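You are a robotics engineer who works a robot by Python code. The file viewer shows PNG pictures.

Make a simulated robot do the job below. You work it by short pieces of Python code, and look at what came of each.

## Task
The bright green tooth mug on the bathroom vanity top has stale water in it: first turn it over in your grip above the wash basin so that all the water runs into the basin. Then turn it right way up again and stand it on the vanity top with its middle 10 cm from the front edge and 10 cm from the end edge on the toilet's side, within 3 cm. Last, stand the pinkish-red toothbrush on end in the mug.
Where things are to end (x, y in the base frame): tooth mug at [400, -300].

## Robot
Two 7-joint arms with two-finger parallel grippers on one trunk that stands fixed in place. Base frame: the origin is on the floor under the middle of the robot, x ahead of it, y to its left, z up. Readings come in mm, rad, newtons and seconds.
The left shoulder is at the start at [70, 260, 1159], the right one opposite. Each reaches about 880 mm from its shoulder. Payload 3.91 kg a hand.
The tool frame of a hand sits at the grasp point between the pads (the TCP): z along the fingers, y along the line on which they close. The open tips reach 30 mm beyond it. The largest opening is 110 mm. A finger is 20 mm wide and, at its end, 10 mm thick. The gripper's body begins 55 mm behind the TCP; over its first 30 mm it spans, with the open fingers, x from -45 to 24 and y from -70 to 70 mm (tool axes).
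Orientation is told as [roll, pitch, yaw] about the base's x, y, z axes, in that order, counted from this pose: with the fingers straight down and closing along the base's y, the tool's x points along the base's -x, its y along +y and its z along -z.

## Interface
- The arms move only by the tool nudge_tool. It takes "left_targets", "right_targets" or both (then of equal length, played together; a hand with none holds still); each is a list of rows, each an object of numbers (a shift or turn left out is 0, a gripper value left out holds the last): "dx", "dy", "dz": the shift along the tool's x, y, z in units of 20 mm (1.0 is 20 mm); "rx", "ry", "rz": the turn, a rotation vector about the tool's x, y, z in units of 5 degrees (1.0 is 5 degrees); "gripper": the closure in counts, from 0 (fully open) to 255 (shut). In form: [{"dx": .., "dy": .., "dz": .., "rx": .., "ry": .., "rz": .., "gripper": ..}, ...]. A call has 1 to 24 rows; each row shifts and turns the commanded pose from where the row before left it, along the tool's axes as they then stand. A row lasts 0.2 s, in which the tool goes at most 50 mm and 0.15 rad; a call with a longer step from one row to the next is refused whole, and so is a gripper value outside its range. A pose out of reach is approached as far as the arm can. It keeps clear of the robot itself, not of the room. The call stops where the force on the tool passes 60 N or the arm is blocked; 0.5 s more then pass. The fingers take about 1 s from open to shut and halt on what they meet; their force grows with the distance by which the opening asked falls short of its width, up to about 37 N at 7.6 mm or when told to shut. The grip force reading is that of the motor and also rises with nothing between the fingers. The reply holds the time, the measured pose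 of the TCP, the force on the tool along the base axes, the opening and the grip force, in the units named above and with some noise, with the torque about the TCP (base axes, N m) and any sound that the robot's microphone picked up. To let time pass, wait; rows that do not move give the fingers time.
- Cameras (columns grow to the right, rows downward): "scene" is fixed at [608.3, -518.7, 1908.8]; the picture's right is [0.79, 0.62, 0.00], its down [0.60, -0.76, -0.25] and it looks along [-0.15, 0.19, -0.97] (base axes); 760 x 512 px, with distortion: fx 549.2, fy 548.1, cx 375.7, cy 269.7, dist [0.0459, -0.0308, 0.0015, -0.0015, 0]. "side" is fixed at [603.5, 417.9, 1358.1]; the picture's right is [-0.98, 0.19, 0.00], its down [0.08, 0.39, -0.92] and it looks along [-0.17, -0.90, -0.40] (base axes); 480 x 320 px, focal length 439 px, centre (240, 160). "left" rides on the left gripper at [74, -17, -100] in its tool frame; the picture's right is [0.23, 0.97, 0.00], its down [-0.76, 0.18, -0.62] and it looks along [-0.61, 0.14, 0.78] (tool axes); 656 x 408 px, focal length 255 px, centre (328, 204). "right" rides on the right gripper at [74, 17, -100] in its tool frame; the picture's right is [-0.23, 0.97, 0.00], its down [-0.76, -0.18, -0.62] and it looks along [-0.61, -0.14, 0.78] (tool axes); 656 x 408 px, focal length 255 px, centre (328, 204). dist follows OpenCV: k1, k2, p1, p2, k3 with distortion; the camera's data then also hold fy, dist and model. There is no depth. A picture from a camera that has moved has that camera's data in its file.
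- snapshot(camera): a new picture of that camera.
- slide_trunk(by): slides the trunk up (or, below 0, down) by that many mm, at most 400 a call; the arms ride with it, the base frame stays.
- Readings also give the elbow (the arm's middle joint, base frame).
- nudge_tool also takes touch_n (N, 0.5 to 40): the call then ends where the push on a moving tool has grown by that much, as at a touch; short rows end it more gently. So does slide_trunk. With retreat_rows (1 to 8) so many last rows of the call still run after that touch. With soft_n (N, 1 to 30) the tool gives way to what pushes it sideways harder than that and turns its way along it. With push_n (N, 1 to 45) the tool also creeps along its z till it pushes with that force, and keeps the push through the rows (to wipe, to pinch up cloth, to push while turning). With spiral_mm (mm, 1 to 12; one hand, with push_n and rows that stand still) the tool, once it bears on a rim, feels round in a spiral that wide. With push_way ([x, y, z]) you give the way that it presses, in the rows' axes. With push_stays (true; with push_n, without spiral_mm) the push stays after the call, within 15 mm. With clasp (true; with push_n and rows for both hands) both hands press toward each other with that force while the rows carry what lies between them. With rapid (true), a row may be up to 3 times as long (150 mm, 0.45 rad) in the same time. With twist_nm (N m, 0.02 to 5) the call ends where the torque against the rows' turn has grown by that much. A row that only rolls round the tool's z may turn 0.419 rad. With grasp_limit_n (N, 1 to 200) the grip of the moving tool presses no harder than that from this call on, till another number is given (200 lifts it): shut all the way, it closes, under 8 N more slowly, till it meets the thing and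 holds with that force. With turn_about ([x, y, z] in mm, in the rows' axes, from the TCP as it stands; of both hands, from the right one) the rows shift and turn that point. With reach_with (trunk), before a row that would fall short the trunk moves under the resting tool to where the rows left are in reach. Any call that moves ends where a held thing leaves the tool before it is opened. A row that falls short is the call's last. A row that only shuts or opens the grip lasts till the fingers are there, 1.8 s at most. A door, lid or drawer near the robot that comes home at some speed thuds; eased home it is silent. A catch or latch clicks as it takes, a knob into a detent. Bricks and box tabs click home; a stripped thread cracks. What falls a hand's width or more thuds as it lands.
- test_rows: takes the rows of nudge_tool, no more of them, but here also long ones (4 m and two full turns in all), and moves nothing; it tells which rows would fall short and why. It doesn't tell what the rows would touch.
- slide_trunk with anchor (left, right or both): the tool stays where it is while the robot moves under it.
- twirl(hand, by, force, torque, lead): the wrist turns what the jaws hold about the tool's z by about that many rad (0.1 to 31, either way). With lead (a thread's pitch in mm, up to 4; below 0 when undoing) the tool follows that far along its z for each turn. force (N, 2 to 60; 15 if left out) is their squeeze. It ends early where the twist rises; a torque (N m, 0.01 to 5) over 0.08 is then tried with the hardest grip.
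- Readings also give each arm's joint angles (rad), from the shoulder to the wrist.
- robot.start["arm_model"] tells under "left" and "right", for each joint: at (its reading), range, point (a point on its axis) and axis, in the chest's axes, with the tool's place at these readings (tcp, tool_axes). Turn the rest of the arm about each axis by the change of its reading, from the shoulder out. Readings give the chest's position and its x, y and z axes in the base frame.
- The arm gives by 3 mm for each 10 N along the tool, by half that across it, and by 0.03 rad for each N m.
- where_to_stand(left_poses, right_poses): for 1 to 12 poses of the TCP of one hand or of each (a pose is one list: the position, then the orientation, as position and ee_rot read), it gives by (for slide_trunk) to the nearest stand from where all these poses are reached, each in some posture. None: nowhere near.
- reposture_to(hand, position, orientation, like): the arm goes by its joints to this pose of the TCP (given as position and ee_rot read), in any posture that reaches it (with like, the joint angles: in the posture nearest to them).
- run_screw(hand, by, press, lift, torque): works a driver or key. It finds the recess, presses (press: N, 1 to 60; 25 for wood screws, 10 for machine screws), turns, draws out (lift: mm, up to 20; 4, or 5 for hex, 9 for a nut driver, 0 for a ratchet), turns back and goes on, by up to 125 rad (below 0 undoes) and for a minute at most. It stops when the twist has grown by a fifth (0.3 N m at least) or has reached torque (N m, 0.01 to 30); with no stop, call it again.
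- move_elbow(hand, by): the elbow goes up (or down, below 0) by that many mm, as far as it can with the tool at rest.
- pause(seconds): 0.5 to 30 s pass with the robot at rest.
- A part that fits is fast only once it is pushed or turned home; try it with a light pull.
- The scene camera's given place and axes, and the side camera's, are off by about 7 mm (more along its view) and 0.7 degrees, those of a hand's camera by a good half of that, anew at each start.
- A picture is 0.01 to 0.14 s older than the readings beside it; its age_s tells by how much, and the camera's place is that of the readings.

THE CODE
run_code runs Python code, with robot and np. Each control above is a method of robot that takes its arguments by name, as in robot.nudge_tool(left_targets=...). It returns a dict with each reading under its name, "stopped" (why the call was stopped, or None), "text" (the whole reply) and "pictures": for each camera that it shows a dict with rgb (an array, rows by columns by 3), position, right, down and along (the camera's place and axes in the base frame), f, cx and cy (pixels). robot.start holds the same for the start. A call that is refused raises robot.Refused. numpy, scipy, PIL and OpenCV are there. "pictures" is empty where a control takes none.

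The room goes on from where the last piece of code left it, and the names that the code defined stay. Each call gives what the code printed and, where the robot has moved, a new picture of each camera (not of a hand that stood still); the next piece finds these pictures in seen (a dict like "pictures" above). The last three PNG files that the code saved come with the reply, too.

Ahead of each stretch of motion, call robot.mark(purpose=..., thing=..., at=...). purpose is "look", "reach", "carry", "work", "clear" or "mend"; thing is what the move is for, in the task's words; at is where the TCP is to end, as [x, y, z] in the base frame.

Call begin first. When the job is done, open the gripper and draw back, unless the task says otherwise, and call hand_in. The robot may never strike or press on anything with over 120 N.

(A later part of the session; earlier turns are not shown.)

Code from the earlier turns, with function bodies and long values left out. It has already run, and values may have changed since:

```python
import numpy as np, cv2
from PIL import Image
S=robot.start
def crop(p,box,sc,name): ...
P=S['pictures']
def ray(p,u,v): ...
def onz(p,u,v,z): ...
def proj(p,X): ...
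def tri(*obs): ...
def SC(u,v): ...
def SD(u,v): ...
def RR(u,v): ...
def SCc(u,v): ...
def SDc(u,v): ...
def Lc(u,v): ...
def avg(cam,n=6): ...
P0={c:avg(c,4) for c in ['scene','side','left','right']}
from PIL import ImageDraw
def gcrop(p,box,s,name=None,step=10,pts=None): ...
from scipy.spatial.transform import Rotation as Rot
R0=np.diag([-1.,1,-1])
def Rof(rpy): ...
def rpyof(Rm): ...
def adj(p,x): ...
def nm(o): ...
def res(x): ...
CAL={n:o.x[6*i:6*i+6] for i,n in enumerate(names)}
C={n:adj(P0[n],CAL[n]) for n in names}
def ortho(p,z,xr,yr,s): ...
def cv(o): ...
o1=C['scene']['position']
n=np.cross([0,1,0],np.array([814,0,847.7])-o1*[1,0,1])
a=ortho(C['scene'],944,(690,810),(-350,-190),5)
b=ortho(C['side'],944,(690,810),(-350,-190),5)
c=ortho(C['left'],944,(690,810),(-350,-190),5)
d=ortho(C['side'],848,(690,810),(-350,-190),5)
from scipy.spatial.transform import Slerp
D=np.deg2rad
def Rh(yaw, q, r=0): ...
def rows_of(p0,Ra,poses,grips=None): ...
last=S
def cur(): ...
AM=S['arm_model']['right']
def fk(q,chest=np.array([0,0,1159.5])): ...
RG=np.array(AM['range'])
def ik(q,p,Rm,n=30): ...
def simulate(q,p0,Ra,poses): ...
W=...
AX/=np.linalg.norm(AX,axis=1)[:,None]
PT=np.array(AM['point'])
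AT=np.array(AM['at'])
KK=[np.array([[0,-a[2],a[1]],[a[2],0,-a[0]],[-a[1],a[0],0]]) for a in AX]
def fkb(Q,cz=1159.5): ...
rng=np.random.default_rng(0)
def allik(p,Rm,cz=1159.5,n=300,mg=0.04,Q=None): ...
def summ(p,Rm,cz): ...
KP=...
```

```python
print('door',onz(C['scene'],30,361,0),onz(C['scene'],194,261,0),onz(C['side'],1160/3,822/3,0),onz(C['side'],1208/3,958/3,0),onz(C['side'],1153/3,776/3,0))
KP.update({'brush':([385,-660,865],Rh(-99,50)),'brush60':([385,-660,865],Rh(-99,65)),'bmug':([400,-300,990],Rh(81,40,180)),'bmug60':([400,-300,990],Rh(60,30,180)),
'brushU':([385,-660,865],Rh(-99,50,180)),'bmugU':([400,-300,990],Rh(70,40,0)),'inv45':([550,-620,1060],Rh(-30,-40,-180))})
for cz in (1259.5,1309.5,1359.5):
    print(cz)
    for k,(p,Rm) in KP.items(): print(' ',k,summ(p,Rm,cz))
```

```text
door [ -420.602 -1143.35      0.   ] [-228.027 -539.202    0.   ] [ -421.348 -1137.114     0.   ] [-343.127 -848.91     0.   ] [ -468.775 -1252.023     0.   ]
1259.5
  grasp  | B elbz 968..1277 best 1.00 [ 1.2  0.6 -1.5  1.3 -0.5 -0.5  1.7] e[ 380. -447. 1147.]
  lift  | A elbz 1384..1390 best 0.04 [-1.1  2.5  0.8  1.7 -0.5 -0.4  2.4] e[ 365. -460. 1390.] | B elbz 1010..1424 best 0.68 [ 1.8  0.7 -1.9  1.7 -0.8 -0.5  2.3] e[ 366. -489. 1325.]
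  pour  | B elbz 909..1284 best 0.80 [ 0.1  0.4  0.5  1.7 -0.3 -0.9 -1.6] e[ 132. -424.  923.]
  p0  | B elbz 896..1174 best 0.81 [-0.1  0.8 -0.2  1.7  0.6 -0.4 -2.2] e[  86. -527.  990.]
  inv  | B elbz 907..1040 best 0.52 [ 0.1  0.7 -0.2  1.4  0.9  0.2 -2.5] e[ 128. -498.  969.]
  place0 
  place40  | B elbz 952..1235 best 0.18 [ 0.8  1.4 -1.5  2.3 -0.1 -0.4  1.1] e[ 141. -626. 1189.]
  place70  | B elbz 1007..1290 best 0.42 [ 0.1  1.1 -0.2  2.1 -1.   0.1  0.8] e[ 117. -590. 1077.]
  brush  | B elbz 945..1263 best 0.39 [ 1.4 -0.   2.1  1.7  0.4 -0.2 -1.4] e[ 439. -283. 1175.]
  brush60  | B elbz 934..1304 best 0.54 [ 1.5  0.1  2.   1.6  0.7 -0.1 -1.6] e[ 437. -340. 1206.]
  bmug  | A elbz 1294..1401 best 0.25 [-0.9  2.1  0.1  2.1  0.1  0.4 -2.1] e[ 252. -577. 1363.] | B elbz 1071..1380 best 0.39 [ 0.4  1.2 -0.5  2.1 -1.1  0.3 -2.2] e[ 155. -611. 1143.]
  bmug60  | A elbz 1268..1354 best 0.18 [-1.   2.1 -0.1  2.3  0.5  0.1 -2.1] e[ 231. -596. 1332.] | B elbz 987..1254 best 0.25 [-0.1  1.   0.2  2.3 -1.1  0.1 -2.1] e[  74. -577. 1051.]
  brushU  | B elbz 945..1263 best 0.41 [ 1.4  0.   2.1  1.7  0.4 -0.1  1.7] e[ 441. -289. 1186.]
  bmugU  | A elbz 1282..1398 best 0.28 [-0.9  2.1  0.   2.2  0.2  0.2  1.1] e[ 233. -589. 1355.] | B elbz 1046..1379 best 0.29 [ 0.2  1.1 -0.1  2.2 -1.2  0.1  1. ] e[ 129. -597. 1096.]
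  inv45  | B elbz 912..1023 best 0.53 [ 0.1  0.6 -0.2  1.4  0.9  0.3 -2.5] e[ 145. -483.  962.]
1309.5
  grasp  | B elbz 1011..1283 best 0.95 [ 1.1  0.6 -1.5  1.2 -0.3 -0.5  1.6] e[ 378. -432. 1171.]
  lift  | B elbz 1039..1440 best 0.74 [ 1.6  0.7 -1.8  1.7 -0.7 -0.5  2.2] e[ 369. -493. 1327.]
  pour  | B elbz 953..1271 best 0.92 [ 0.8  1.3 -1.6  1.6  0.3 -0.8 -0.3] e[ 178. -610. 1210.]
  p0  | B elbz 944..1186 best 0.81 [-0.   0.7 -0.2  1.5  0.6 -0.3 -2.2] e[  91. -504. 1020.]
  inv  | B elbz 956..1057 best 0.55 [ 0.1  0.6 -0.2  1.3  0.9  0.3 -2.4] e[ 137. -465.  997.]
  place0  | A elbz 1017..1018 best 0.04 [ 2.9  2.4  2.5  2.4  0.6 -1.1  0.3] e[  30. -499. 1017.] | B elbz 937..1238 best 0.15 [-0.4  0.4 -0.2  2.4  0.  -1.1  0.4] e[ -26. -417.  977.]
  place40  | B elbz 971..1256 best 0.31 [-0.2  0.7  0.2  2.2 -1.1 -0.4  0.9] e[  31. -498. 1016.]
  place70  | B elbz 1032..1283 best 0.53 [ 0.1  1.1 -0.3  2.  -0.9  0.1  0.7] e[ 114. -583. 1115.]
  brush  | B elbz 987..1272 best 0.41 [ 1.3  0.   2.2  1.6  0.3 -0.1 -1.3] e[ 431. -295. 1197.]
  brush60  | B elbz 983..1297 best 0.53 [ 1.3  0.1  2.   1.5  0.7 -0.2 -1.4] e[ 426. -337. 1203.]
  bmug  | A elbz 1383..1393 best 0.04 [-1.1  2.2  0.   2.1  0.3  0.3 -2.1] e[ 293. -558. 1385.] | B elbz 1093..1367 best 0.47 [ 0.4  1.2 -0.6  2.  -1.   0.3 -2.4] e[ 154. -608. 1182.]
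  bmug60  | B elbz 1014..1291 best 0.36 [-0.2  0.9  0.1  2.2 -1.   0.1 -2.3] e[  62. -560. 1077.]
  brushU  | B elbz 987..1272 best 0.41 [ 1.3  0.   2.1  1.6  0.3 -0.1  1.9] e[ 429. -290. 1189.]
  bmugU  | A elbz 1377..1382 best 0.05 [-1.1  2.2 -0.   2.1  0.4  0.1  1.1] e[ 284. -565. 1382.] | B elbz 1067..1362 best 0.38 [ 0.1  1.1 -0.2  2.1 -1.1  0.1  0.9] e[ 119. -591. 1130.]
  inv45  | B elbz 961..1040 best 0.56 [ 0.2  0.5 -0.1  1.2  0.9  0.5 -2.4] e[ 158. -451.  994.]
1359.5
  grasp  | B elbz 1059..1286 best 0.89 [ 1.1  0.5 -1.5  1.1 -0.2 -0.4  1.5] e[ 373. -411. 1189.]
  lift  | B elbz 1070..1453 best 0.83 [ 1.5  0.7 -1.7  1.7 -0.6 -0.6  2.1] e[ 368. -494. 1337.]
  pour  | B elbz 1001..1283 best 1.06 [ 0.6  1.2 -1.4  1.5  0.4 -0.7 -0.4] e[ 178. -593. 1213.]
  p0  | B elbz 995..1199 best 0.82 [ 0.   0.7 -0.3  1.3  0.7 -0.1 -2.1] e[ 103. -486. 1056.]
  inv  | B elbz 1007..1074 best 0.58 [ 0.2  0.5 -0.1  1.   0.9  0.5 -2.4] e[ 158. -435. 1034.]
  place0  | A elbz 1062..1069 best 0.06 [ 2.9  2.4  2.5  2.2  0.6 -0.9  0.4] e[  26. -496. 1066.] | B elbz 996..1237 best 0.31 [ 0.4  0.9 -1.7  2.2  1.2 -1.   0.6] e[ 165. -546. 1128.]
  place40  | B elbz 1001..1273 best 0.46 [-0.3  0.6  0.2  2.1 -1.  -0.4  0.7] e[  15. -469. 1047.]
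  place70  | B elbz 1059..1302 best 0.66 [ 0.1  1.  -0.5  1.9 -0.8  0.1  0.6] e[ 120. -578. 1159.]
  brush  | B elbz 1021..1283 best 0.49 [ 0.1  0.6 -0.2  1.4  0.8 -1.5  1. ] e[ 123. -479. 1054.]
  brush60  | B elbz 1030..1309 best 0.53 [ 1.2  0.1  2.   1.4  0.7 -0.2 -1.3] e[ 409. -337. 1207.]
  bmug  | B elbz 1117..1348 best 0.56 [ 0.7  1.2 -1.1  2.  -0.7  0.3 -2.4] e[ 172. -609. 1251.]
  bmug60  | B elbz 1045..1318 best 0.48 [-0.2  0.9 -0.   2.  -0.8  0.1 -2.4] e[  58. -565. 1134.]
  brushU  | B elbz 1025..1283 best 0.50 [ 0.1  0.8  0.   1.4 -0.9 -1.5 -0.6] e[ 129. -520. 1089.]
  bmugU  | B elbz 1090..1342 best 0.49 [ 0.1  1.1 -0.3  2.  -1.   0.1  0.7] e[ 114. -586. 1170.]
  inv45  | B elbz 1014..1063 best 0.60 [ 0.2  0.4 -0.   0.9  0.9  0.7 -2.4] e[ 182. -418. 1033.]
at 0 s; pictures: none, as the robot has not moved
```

```python
p0,Ra=cur()
q=np.array([S['right_joint angles']])
for cz in np.arange(1159.5,1360,25):
    Q,pt=allik(p0,Ra,cz,Q=q); q=Q; print(cz,Q.round(2),pt[:,3].round())
print(summ(p0,Ra,1359.5))
for pp in ([660,-262,1100],[690,-258,1080]):
  Q,pt=allik(pp,Rh(10,40),1359.5); i=np.abs(Q-[1.5,.7,-1.7,1.7,-.6,-.6,2.1]).sum(1).argmin(); print(Q[i])
  x=fkb(q+np.linspace(0,1,9)[:,None]*(Q[i]-q),1359.5); print(np.c_[x[0],x[1][:,:,2]].round(2))
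print(robot.where_to_stand(right_poses=[list(map(float,np.r_[KP[k][0],rpyof(KP[k][1])])) for k in ('grasp','pour','inv45','place0','place40','brushU','bmugU')])['text'])
```

```text
1159.5 [[-0.13  2.35  0.28  1.95 -1.31  0.74  2.21]] [[ 136. -524. 1425.]]
1184.5 [[-0.16  2.31  0.28  1.99 -1.28  0.68  2.26]] [[ 140. -535. 1437.]]
1209.5 [[-0.19  2.27  0.28  2.03 -1.25  0.61  2.3 ]] [[ 145. -545. 1449.]]
1234.5 [[-0.22  2.23  0.27  2.07 -1.22  0.55  2.33]] [[ 151. -553. 1461.]]
1259.5 [[-0.26  2.2   0.26  2.1  -1.19  0.49  2.36]] [[ 158. -561. 1473.]]
1284.5 [[-0.31  2.17  0.26  2.12 -1.16  0.42  2.38]] [[ 166. -567. 1486.]]
1309.5 [[-0.37  2.15  0.25  2.13 -1.13  0.36  2.39]] [[ 174. -572. 1498.]]
1334.5 [[-0.43  2.13  0.25  2.14 -1.1   0.3   2.4 ]] [[ 183. -577. 1511.]]
1359.5 [[-0.5   2.11  0.25  2.14 -1.06  0.24  2.4 ]] [[ 193. -580. 1523.]]
 | A elbz 1447..1614 best 0.38 [-0.5  2.1  0.3  2.1 -1.1  0.2  2.4] e[ 192. -583. 1518.] | B elbz 1447..1628 best 0.37 [ 2.2 -0.   2.1  2.1  0.9  0.3  2.6] e[ 393. -285. 1558.]
[ 1.48   0.811 -1.729  1.823 -0.635 -0.69   2.09 ]
[[ 383.9  -481.   1154.      0.     -0.     -1.  ]
 [ 384.4  -525.73 1139.83    0.16    0.03   -0.99]
 [ 391.56 -543.72 1108.46    0.29    0.07   -0.95]
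 [ 414.41 -532.58 1070.      0.4     0.12   -0.91]
 [ 454.39 -494.99 1037.55    0.48    0.16   -0.87]
 [ 506.04 -438.3  1021.71    0.54    0.19   -0.82]
 [ 561.08 -373.15 1027.25    0.6     0.21   -0.78]
 [ 613.14 -311.1  1053.87    0.66    0.19   -0.72]
 [ 660.   -262.   1100.      0.75    0.13   -0.64]]
[ 1.469  0.746 -1.782  1.682 -0.538 -0.631  2.03 ]
[[ 383.9  -481.   1154.      0.     -0.     -1.  ]
 [ 386.92 -527.87 1137.21    0.17    0.05   -0.98]
 [ 396.18 -547.81 1101.88    0.3     0.09   -0.95]
 [ 421.35 -537.22 1058.36    0.41    0.14   -0.9 ]
 [ 464.31 -498.35 1020.73    0.48    0.18   -0.86]
 [ 519.66 -439.08 1000.61    0.54    0.22   -0.81]
 [ 579.09 -371.21 1003.62    0.59    0.22   -0.77]
 [ 636.49 -307.45 1030.18    0.66    0.2    -0.73]
 [ 690.   -258.   1080.      0.75    0.13   -0.64]]
by: 100.0
at 0 s; pictures: scene, side
```

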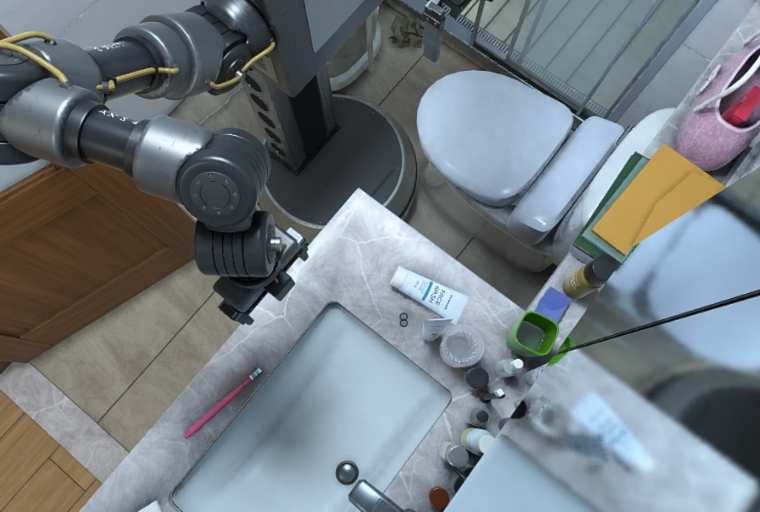

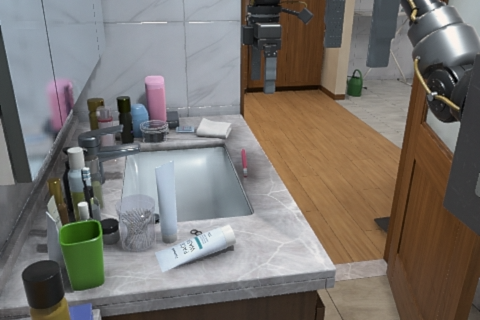

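```python
q=np.array([S['right_joint angles']])
for cz in (1329.5,1359.5):
 for pp in ([680,-262,1110],):
  Q,pt=allik(pp,Rh(10,40),cz,n=600); i=np.abs(Q-[1.3,.75,-1.5,1.7,-.6,-.6,2.]).sum(1).argmin(); print(Q[i],pt[i,3]); qlike=Q[i]
  x=fkb(q+np.linspace(0,1,9)[:,None]*(Q[i]-q),cz); print(np.c_[x[0],x[1][:,:,2],x[2][:,3]].round(2))
```

```text
[ 1.436  0.793 -1.498  1.767 -0.825 -0.652  2.074] [ 355.295 -507.657 1293.216]
[[ 384.07 -480.2  1324.52   -0.     -0.     -1.    135.7  -523.22 1595.08]
 [ 381.04 -546.18 1289.45    0.18    0.06   -0.98   87.72 -574.56 1541.31]
 [ 389.26 -583.86 1233.58    0.31    0.1    -0.94   63.98 -611.87 1471.82]
 [ 416.71 -587.98 1169.55    0.41    0.14   -0.9    68.63 -633.39 1397.78]
 [ 463.47 -558.64 1112.5     0.49    0.18   -0.86  100.91 -638.3  1331.04]
 [ 522.57 -501.28 1074.75    0.54    0.2    -0.82  155.45 -626.74 1282.07]
 [ 583.72 -425.36 1062.46    0.6     0.2    -0.78  223.26 -599.79 1258.17]
 [ 637.86 -342.12 1075.48    0.67    0.18   -0.73  293.49 -559.3  1262.37]
 [ 680.   -262.   1110.      0.75    0.13   -0.64  355.29 -507.66 1293.22]]
[ 1.367  0.792 -1.504  1.745 -0.735 -0.676  2.   ] [ 352.349 -507.339 1303.443]
[[ 384.07 -480.2  1354.52   -0.     -0.     -1.    135.7  -523.22 1625.08]
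 [ 383.57 -546.09 1317.49    0.18    0.06   -0.98   89.54 -574.6  1571.08]
 [ 393.33 -584.48 1260.08    0.32    0.1    -0.94   66.45 -611.93 1501.76]
 [ 420.92 -589.78 1194.08    0.42    0.14   -0.9    70.45 -633.43 1427.58]
 [ 466.71 -561.58 1133.87    0.5     0.17   -0.85  101.06 -638.29 1359.71]
 [ 524.42 -504.82 1091.63    0.56    0.19   -0.81  153.5  -626.66 1308.15]
 [ 584.41 -428.61 1073.88    0.61    0.19   -0.77  219.59 -599.63 1280.06]
 [ 637.93 -344.12 1081.12    0.67    0.17   -0.72  289.28 -559.06 1278.77]
 [ 680.   -262.   1110.      0.75    0.13   -0.64  352.35 -507.34 1303.44]]
at 0 s; pictures: none, as the robot has not moved
```

```python
robot.mark(purpose='reach',thing='tooth mug',at=[680,-262,1120])
last=robot.slide_trunk(by=200); print(last['stopped'],last['right_position'],last['chest position'])
last=robot.reposture_to(hand='right',position=[680,-262,1120],orientation=list(map(float,rpyof(Rh(10,40)))),like=list(map(float,qlike))); print(last['text'])
```

```text
None [384.5, -479.8, 1353.1] [1.3, -0.9, 1358.7]
time_s: 6.6
left_position: [383.0, -58.5, 1494.1]
left_ee_rot: [0.001, -0.001, 0.0]
left_force: [0.2, -0.3, -0.1]
left_moment: [0.04, 0.0, -0.04]
left_finger_gap: 109.9
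left_finger_force: 0.0
left_joint angles: [2.843, -0.195, -2.096, 1.403, -0.833, 1.351, -2.913]
left_elbow: [194.0, 159.9, 1704.5]
right_position: [680.6, -263.1, 1120.0]
right_ee_rot: [-0.002, -0.869, 0.173]
right_force: [0.0, -0.2, -0.4]
right_moment: [-0.02, -0.01, 0.02]
right_finger_gap: 110.0
right_finger_force: 0.2
right_joint angles: [1.34, 0.789, -1.421, 1.751, -0.803, -0.688, 2.002]
right_elbow: [354.0, -507.4, 1298.9]
trunk travel left (down, up): [-869.0, 71.0]
chest position: [0.7, 0.3, 1359.5]
chest axes: [[1.0, 0.0, -0.0003], [0.0, 1.0, -0.0001], [0.0003, 0.0001, 1.0]]
at 7 s; pictures: scene, right, left, side
```

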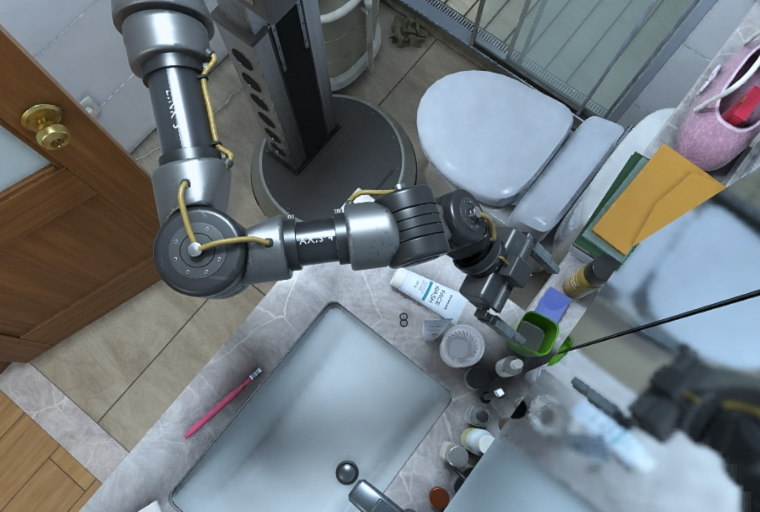

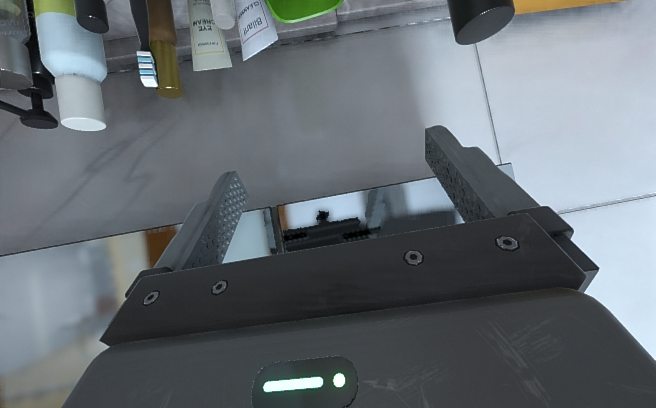

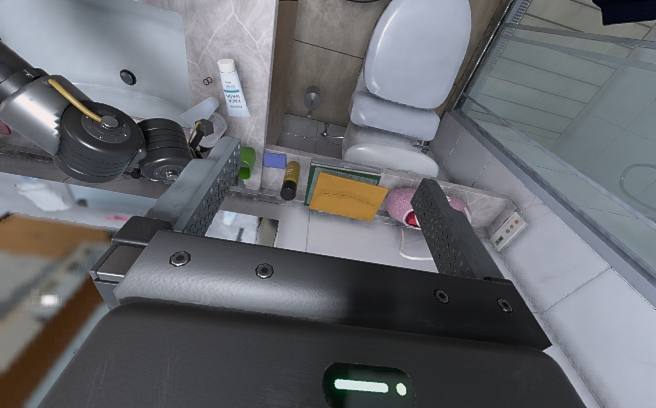

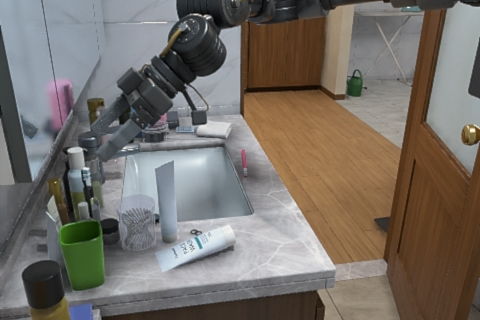

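```python
from scipy.interpolate import PchipInterpolator
def path(way,n,ease=True):
    # way: rows of [x,y,z,yaw,q,r]; smooth curve, even pace, eased ends
    way=np.array(way,float); d=np.sqrt((np.diff(way[:,:3],axis=0)**2).sum(1)+((np.diff(way[:,3:],axis=0)*5)**2).sum(1))
    s=np.r_[0,np.cumsum(d)]; f=PchipInterpolator(s/s[-1],way)
    v=np.ones(n)
    if ease:
        k=min(3,n//2); v[:k]=(np.arange(k)+1)/(k+1); v[n-k:]=v[:k][::-1]
    return [(w[:3],Rh(*w[3:])) for w in f(np.clip(np.cumsum(v)/v.sum(),0,1))]
def go(poses,grip=None,show=True,**kw):
    global last
    g=grip if isinstance(grip,list) else [grip]*len(poses)
    last=robot.nudge_tool(right_targets=rows_of(*cur(),poses,g),**kw)
    if show: print('\n'.join(l for l in last['text'].split('\n') if not l.startswith(('left','chest a','trunk'))),'\nstopped',last['stopped'])
    return last
W=[([752,-249,990],Rh(10,40)),([754,-249,923],Rh(10,40)),([700,-260,1115],Rh(10,40)),([590,-480,1100],Rh(-15,40)),([550,-620,940],Rh(-30,40)),
    ([550,-620,925],Rh(-30,38,-60)),([550,-620,925],Rh(-30,28,-120)),([550,-620,975],Rh(-30,0,-165)),([550,-620,1060],Rh(-30,-35,-180)),
    ([550,-620,1020],Rh(-30,5,-90)),([520,-560,1000],Rh(-10,40,0)),([400,-300,980],Rh(40,40)),([400,-300,923],Rh(40,40))]
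print(robot.test_rows(right_targets=rows_of(*cur(),W))['text'])
H1=dict(seen['right'])
robot.mark(purpose='reach',thing='tooth mug',at=[752,-249,988])
go(path([[*cur()[0],10,40,0],[735,-252,1045,10,40,0],[752,-249,988,10,40,0]],8),grip=78)
```

```text
every row is in reach
time_s: 8.5
right_position: [753.4, -247.4, 989.5]
right_ee_rot: [0.005, -0.879, 0.175]
right_force: [0.1, 0.5, 0.2]
right_moment: [-0.03, 0.04, -0.02]
right_finger_gap: 76.0
right_finger_force: 0.0
right_joint angles: [1.157, 0.574, -1.52, 1.243, -0.365, -0.506, 1.642]
right_elbow: [376.5, -439.9, 1225.3]
right joints allow a turn about the tool's z of: [3.665, -5.411]
chest position: [0.8, 0.3, 1358.0] 
stopped None
at 8 s; pictures: scene, right, side
```

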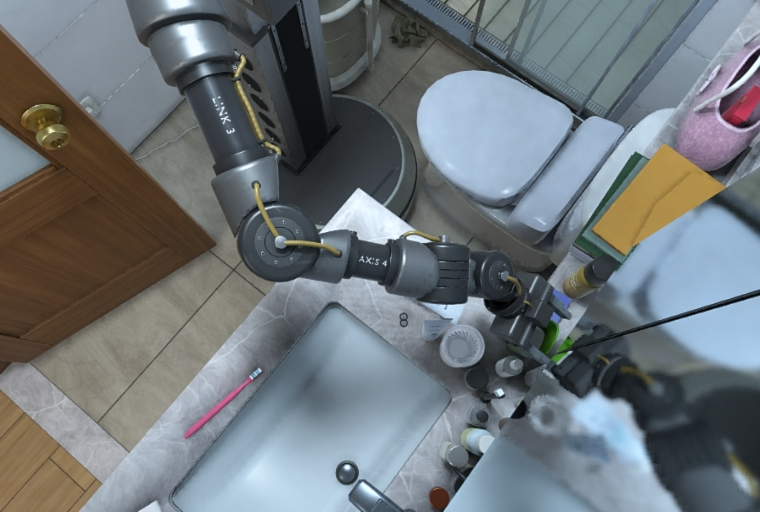

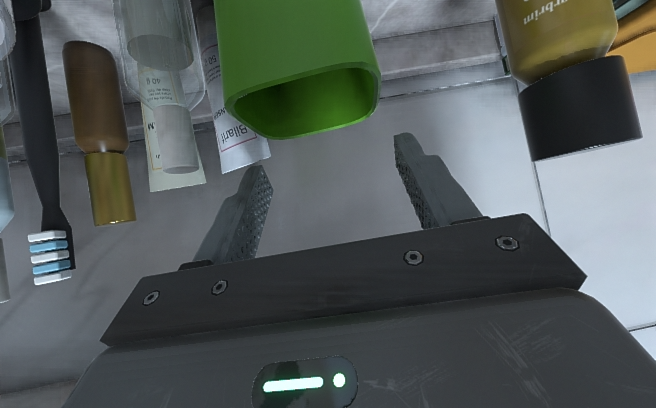

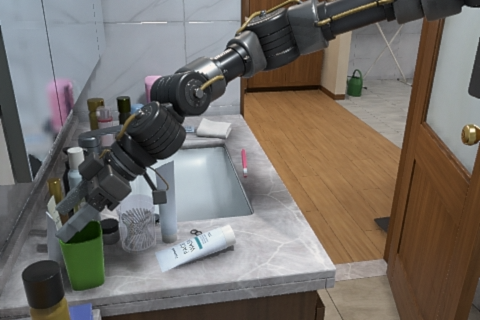

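```python
def snapavg(cam,n=5):
    ps=[];rs=[]
    for i in range(n):
        r=robot.snapshot(camera=cam); ps.append(r['pictures'][cam]); rs.append(r)
    p=dict(ps[-1])
    for k in ('position','right','down','along'): p[k]=np.mean([a[k] for a in ps],0)
    p['rgb']=np.mean([a['rgb'] for a in ps],0).round().astype(np.uint8)
    return adj(p,CAL[cam]),rs
H2,rs=snapavg('right'); print(rs[0].keys(), [r.get('right_position') for r in rs])
def plane(p,o,eu,ev,ur,vr,s,st=10):
    us=np.arange(ur[0],ur[1],1/s); vs=np.arange(vr[0],vr[1],1/s); U,V=np.meshgrid(us,vs)
    X=np.array(o)+U.reshape(-1,1)*np.array(eu)+V.reshape(-1,1)*np.array(ev)
    uv=proj(p,X).reshape(*U.shape,2).astype(np.float32)-0.5
    im=Image.fromarray(cv2.remap(p['rgb'],uv[...,0],uv[...,1],cv2.INTER_CUBIC)); d=ImageDraw.Draw(im)
    for v in range(vr[0],vr[1],st):
        d.text((2,(v-vr[0])*s-5),str(v),fill='yellow')
        for u in range(ur[0],ur[1],st):
            a,b=(u-ur[0])*s,(v-vr[0])*s; d.ellipse([a-1,b-1,a+1,b+1],fill='red')
    for u in range(ur[0],ur[1],st): d.text(((u-ur[0])*s-8,2),str(u),fill='yellow')
    return im
ea=np.array([np.cos(D(10)),np.sin(D(10)),0]); el=np.array([-ea[1],ea[0],0]); M0=np.array([750,-250,0.])
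def ring(c,hw,z,yaw=10,n=48,e=4):
    t=np.linspace(0,2*np.pi,n,endpoint=False); a=np.sign(np.cos(t))*abs(np.cos(t))**(2/e)*hw; b=np.sign(np.sin(t))*abs(np.sin(t))**(2/e)*hw
    cy,sy=np.cos(D(yaw)),np.sin(D(yaw)); return np.c_[c[0]+a*cy-b*sy,c[1]+a*sy+b*cy,np.full(n,z)]
p,Rm=cur(); T=p+np.array([[x,y,30] for x in(-10,10) for y in(-48,-38,38,48)]+[[10,y,z] for y in (-53,53) for z in (5,-10,-30)])@Rm.T
gcrop(H2,(90,0,510,280),3.6,'a.png',step=20,pts=proj(H2,np.vstack([ring(M0,33.5,944),T,[[752.6,-317.4,961.4]]])))
plane(H2,M0-10*ea,-el,[0,0,-1],(-70,100),(-1000,-880),7).save('b.png')
print(tri((H2,179,169),cv(SCc(621,601)),cv(SDc(364,370))))
gcrop(seen['side'],(30,60,260,300),5,'c.png',step=20)
```

```text
dict_keys(['stopped', 'text', 'taken', 'pictures']) [None, None, None, None, None]
(array([ 752.5, -317.9,  961.4]), [0.7, 0.5, 0.5])
at 8 s; pictures: a.png, b.png, c.png
```

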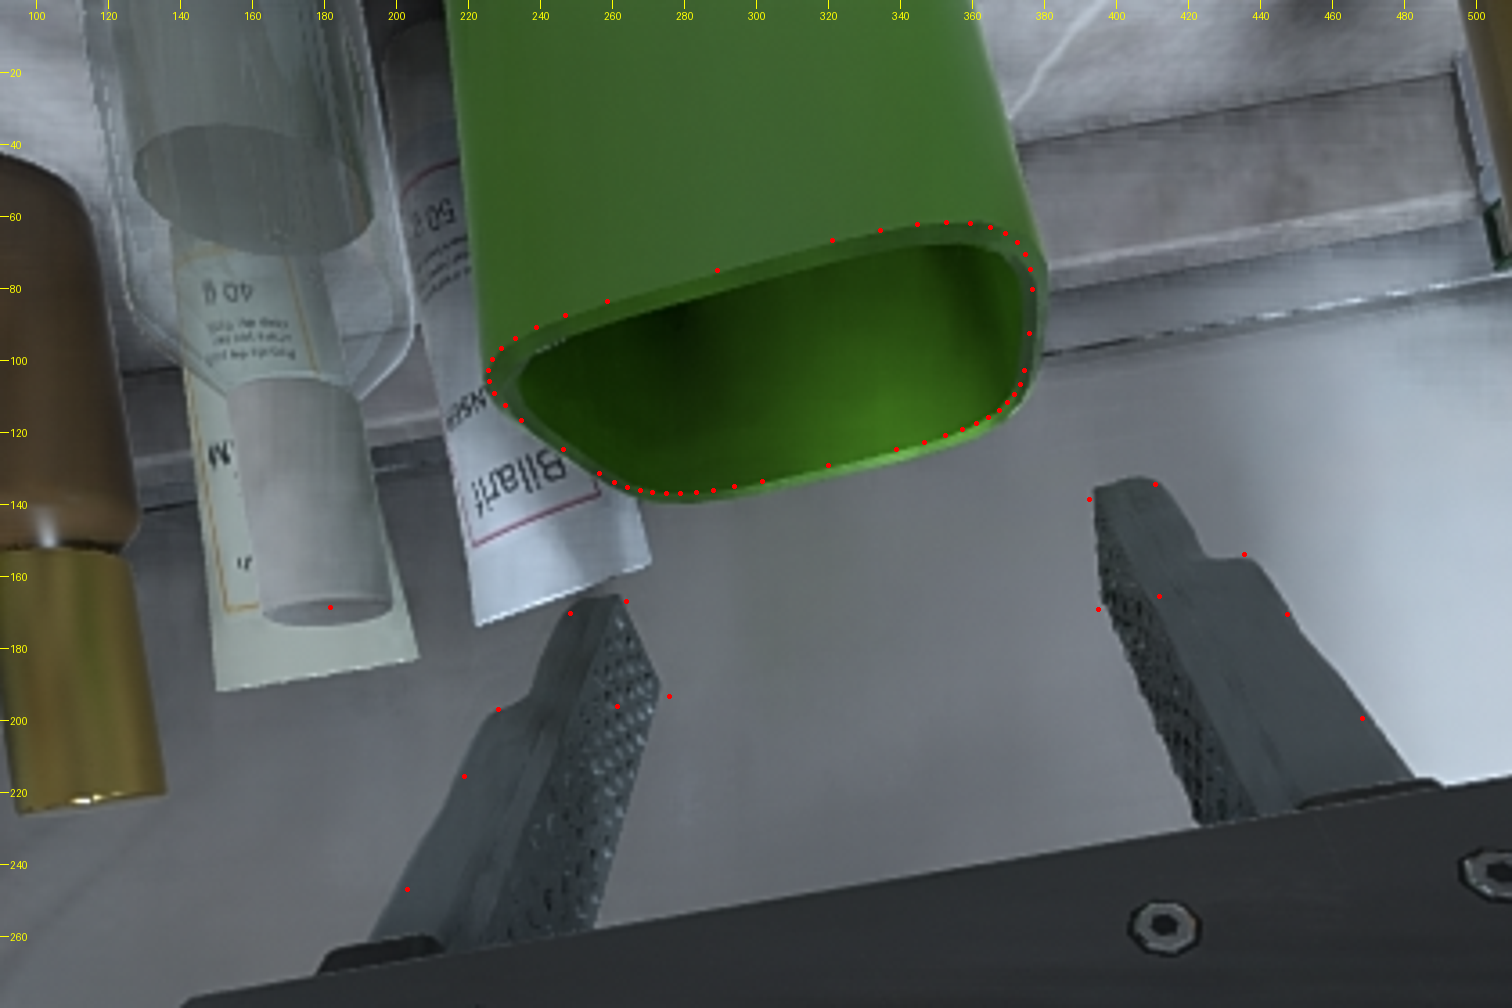

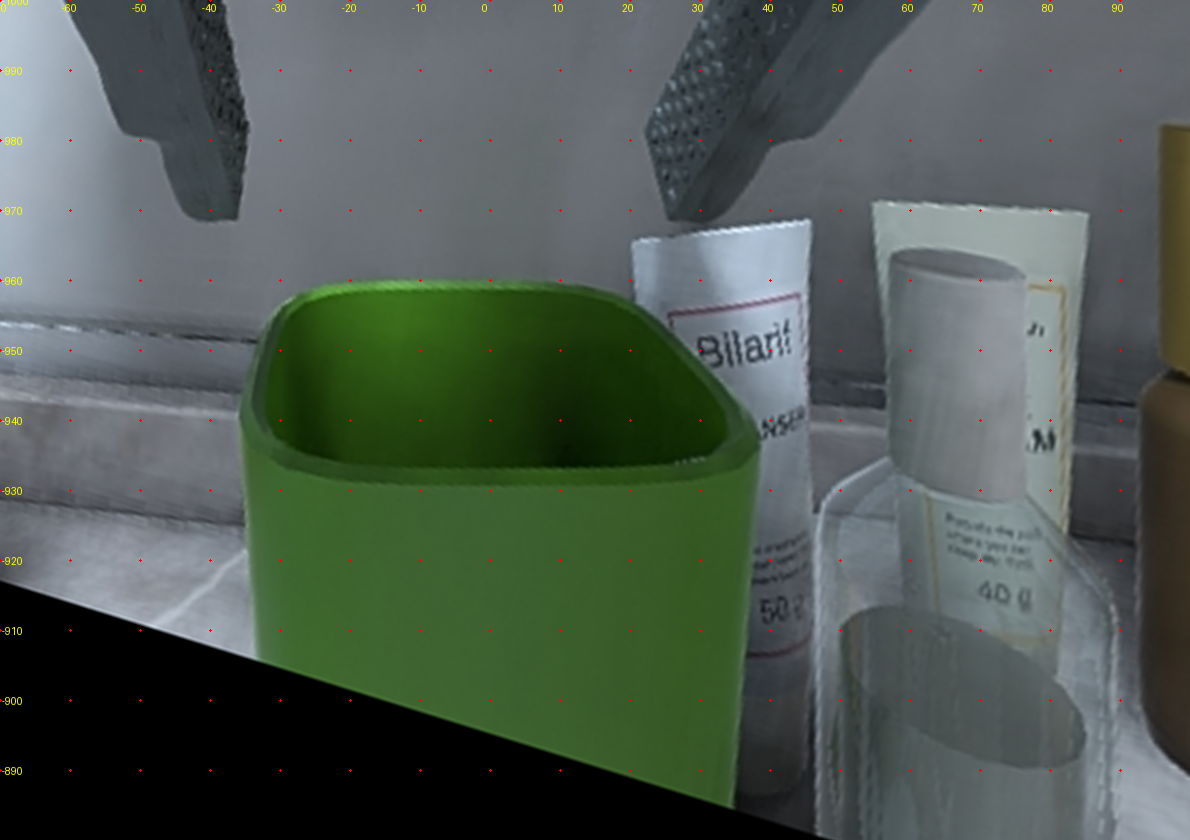

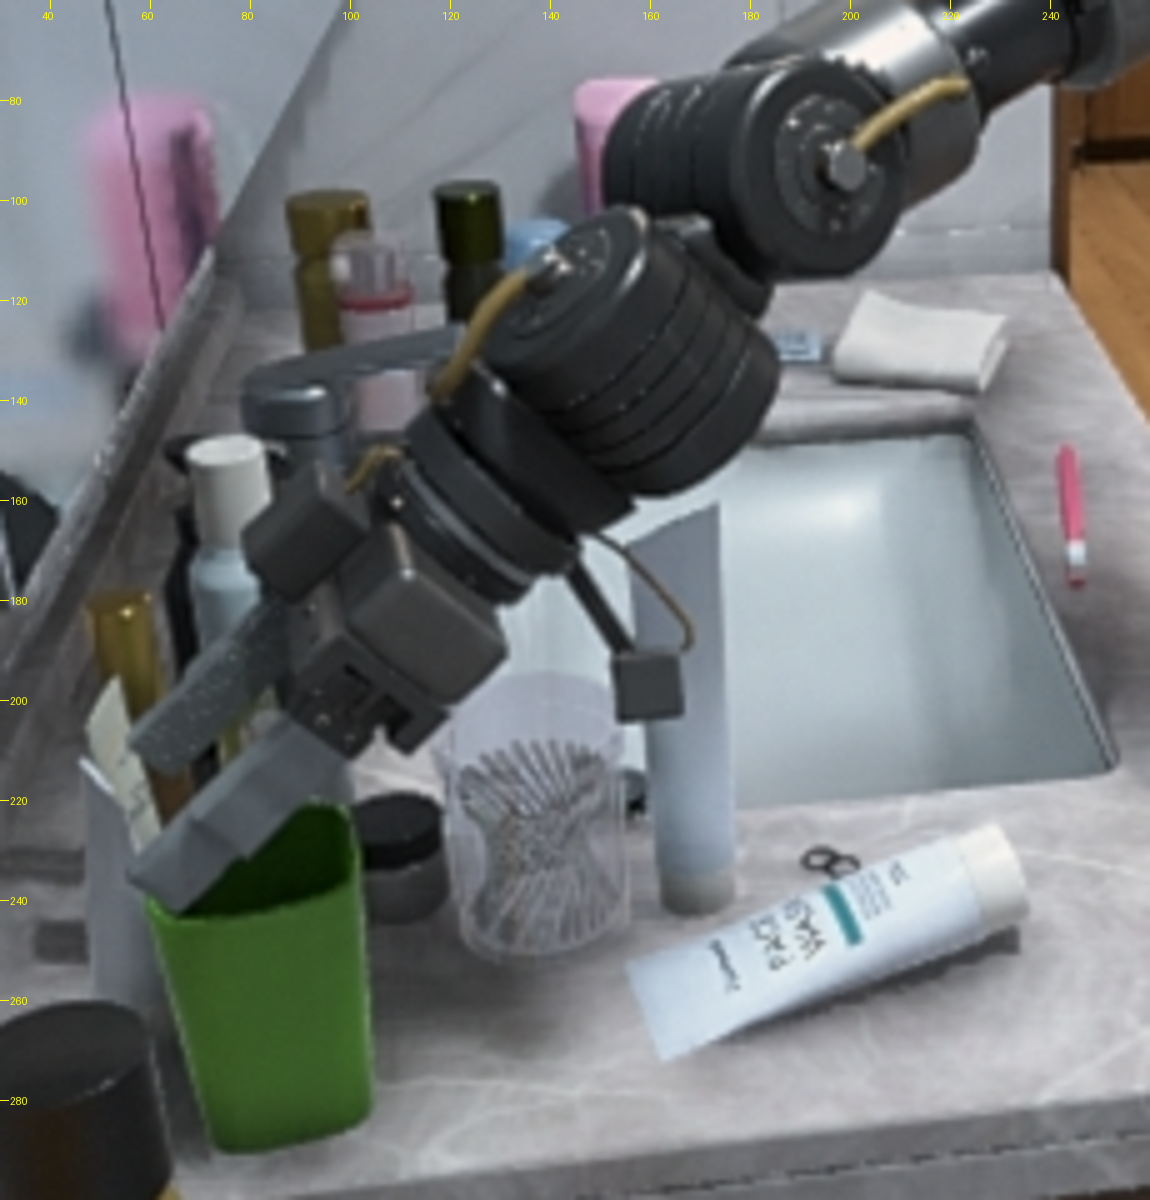

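```python
H1c=adj(H1,CAL['right'])
def ml(X): X=np.array(X)-M0; return np.array([X@ea,X@el,X[2]]).round(1)
for ob in [((H2,270.7,156.8),(H1c,278,38)),((H2,222.3,174),(H1c,243,62))]:
    X,e=tri(*ob); print(X,e,ml(X),proj(C['side'],X))
gcrop(H1c,(180,0,360,90),7,'a.png')
gcrop(C['scene'],(490,335,570,405),14,'b.png',pts=proj(C['scene'],[M0+ea*a+el*l+[0,0,915] for a in (20,30,40) for l in (-38,-48)]))
gcrop(C['side'],(30,185,110,275),11,'c.png')
```

```text
[ 787.8 -279.1  954.1] [0.6, 0.6] [ 32.2 -35.2 954.1] [[ 59.268 220.286]]
[ 816.4 -321.2  952.9] [0.8, 0.8] [ 53.  -81.6 952.9] [[ 46.956 210.103]]
at 8 s; pictures: a.png, b.png, c.png
```

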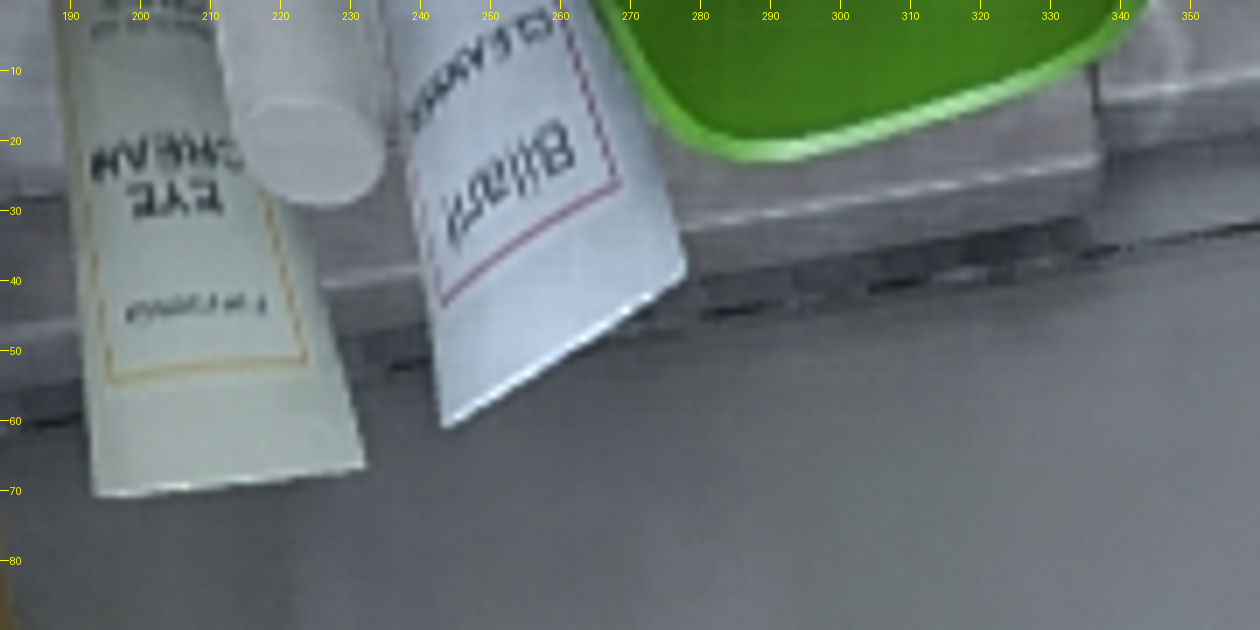

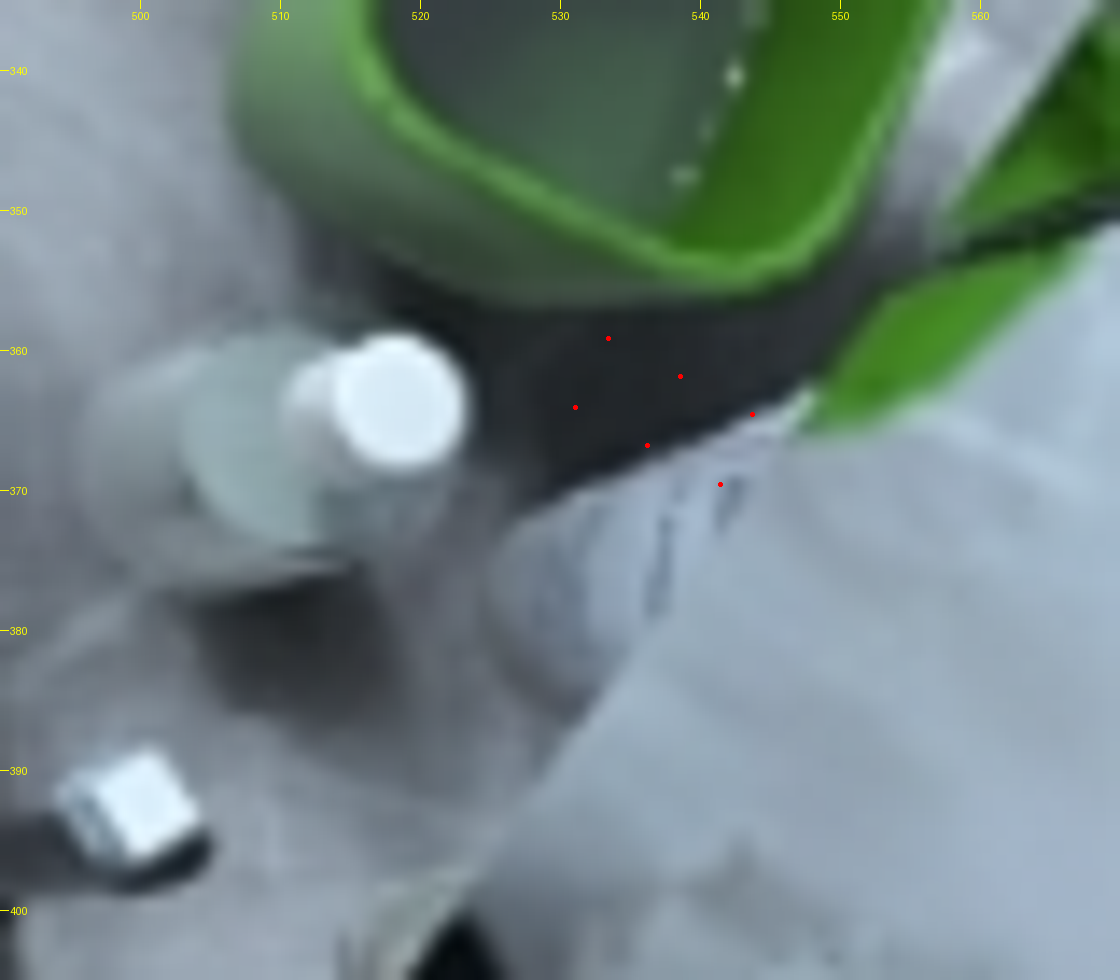

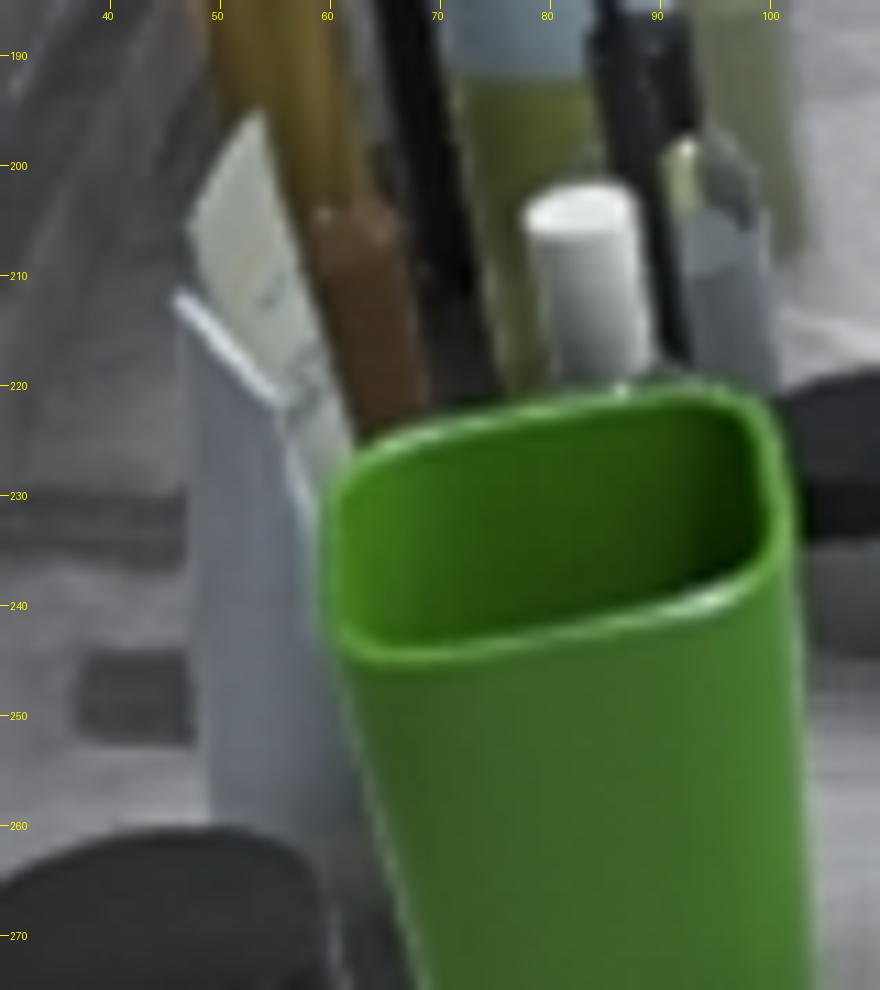

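```python
CAMR=np.stack([P['right'][k] for k in ('right','down','along')],1); CAMR=Rof(S['right_ee_rot']).T@CAMR
CAMP=Rof(S['right_ee_rot']).T@(P['right']['position']-np.array(S['right_position']))
def pose_avg(n=6):
    ps=[];Rs=[]
    for i in range(n):
        p=robot.snapshot(camera='right')['pictures']['right']
        Rm=Rot.from_matrix(np.stack([p[k] for k in ('right','down','along')],1)@CAMR.T).as_matrix(); Rs.append(Rm); ps.append(p['position']-Rm@CAMP)
    return np.mean(ps,0),Rot.from_matrix(Rs).mean().as_matrix(),np.std(ps,0)
def settle():
    global last
    p,Rm,s=pose_avg(); last=dict(last); last['right_position']=p; last['right_ee_rot']=rpyof(Rm); print('avg',p,rpyof(Rm),s)
print(CAMP); settle()
G=M0+1.5*el+[0,0,933]
robot.mark(purpose='reach',thing='tooth mug',at=list(map(float,G)))
go(path([[*cur()[0],10,40,0],[*(G-1*ea+[0,0,32]),10,40,0],[*G,10,40,0]],10),touch_n=4)
```

```text
[ 72.383  16.873 -99.817]
avg [ 751.284 -247.77   988.15 ] [ 0.001 -0.879  0.178] [0. 0. 0.]
time_s: 11.6
right_position: [750.4, -248.7, 931.9]
right_ee_rot: [-0.002, -0.872, 0.177]
right_force: [0.9, 0.0, 0.6]
right_moment: [0.02, -0.02, 0.02]
right_finger_gap: 76.0
right_finger_force: 0.0
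right_joint angles: [1.087, 0.515, -1.574, 1.108, -0.244, -0.442, 1.595]
right_elbow: [377.5, -419.0, 1198.5]
right joints allow a turn about the tool's z of: [3.665, -5.411]
chest position: [0.5, -0.0, 1357.6] 
stopped None
at 12 s; pictures: scene, right, side
```

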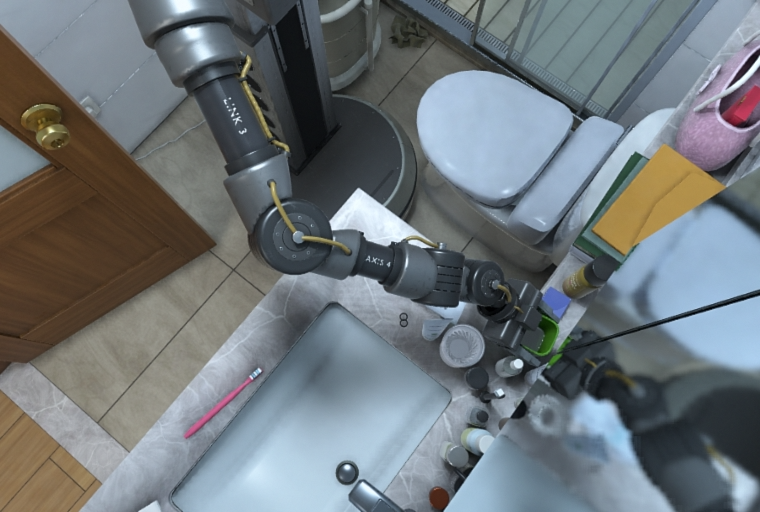

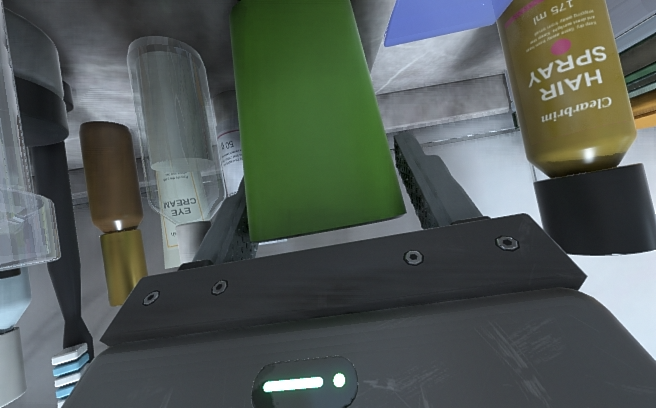

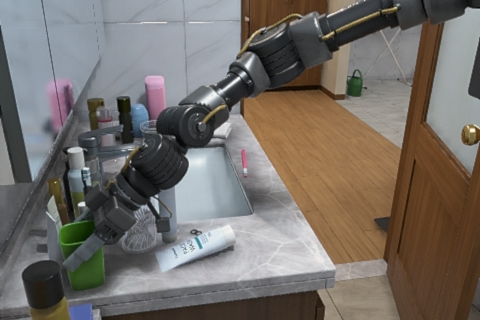

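```python
last=robot.nudge_tool(right_targets=[{'gripper':255}],grasp_limit_n=28)
print(last['text'])
H3,_=snapavg('right',3); gcrop(snapavg('side',3)[0],(30,150,200,310),6,'a.png')
```

```text
time_s: 12.9
left_position: [382.8, -59.0, 1494.2]
left_ee_rot: [0.001, -0.001, 0.0]
left_force: [0.5, 0.5, -0.4]
left_mean force: [0.2, 0.04, 0.03]
left_moment: [0.01, 0.0, -0.04]
left_finger_gap: 109.9
left_finger_force: 0.1
left_joint angles: [2.845, -0.197, -2.1, 1.4, -0.833, 1.356, -2.915]
left_elbow: [190.8, 158.8, 1704.2]
right_position: [750.7, -247.7, 931.8]
right_ee_rot: [0.006, -0.872, 0.168]
right_force: [0.6, 0.4, 0.3]
right_mean force: [0.13, -0.32, 0.34]
right_moment: [0.04, 0.0, 0.02]
right_finger_gap: 67.4
right_finger_force: 24.9
right_joint angles: [1.087, 0.515, -1.571, 1.114, -0.246, -0.452, 1.6]
right_elbow: [374.5, -418.3, 1199.4]
right joints allow a turn about the tool's z of: [3.665, -5.411]
trunk travel left (down, up): [-869.0, 71.0]
chest position: [0.6, -0.0, 1357.6]
chest axes: [[1.0, 0.0, -0.0001], [0.0, 1.0, 0.0003], [0.0001, -0.0003, 1.0]]
at 13 s; pictures: scene, right, side, a.png
```

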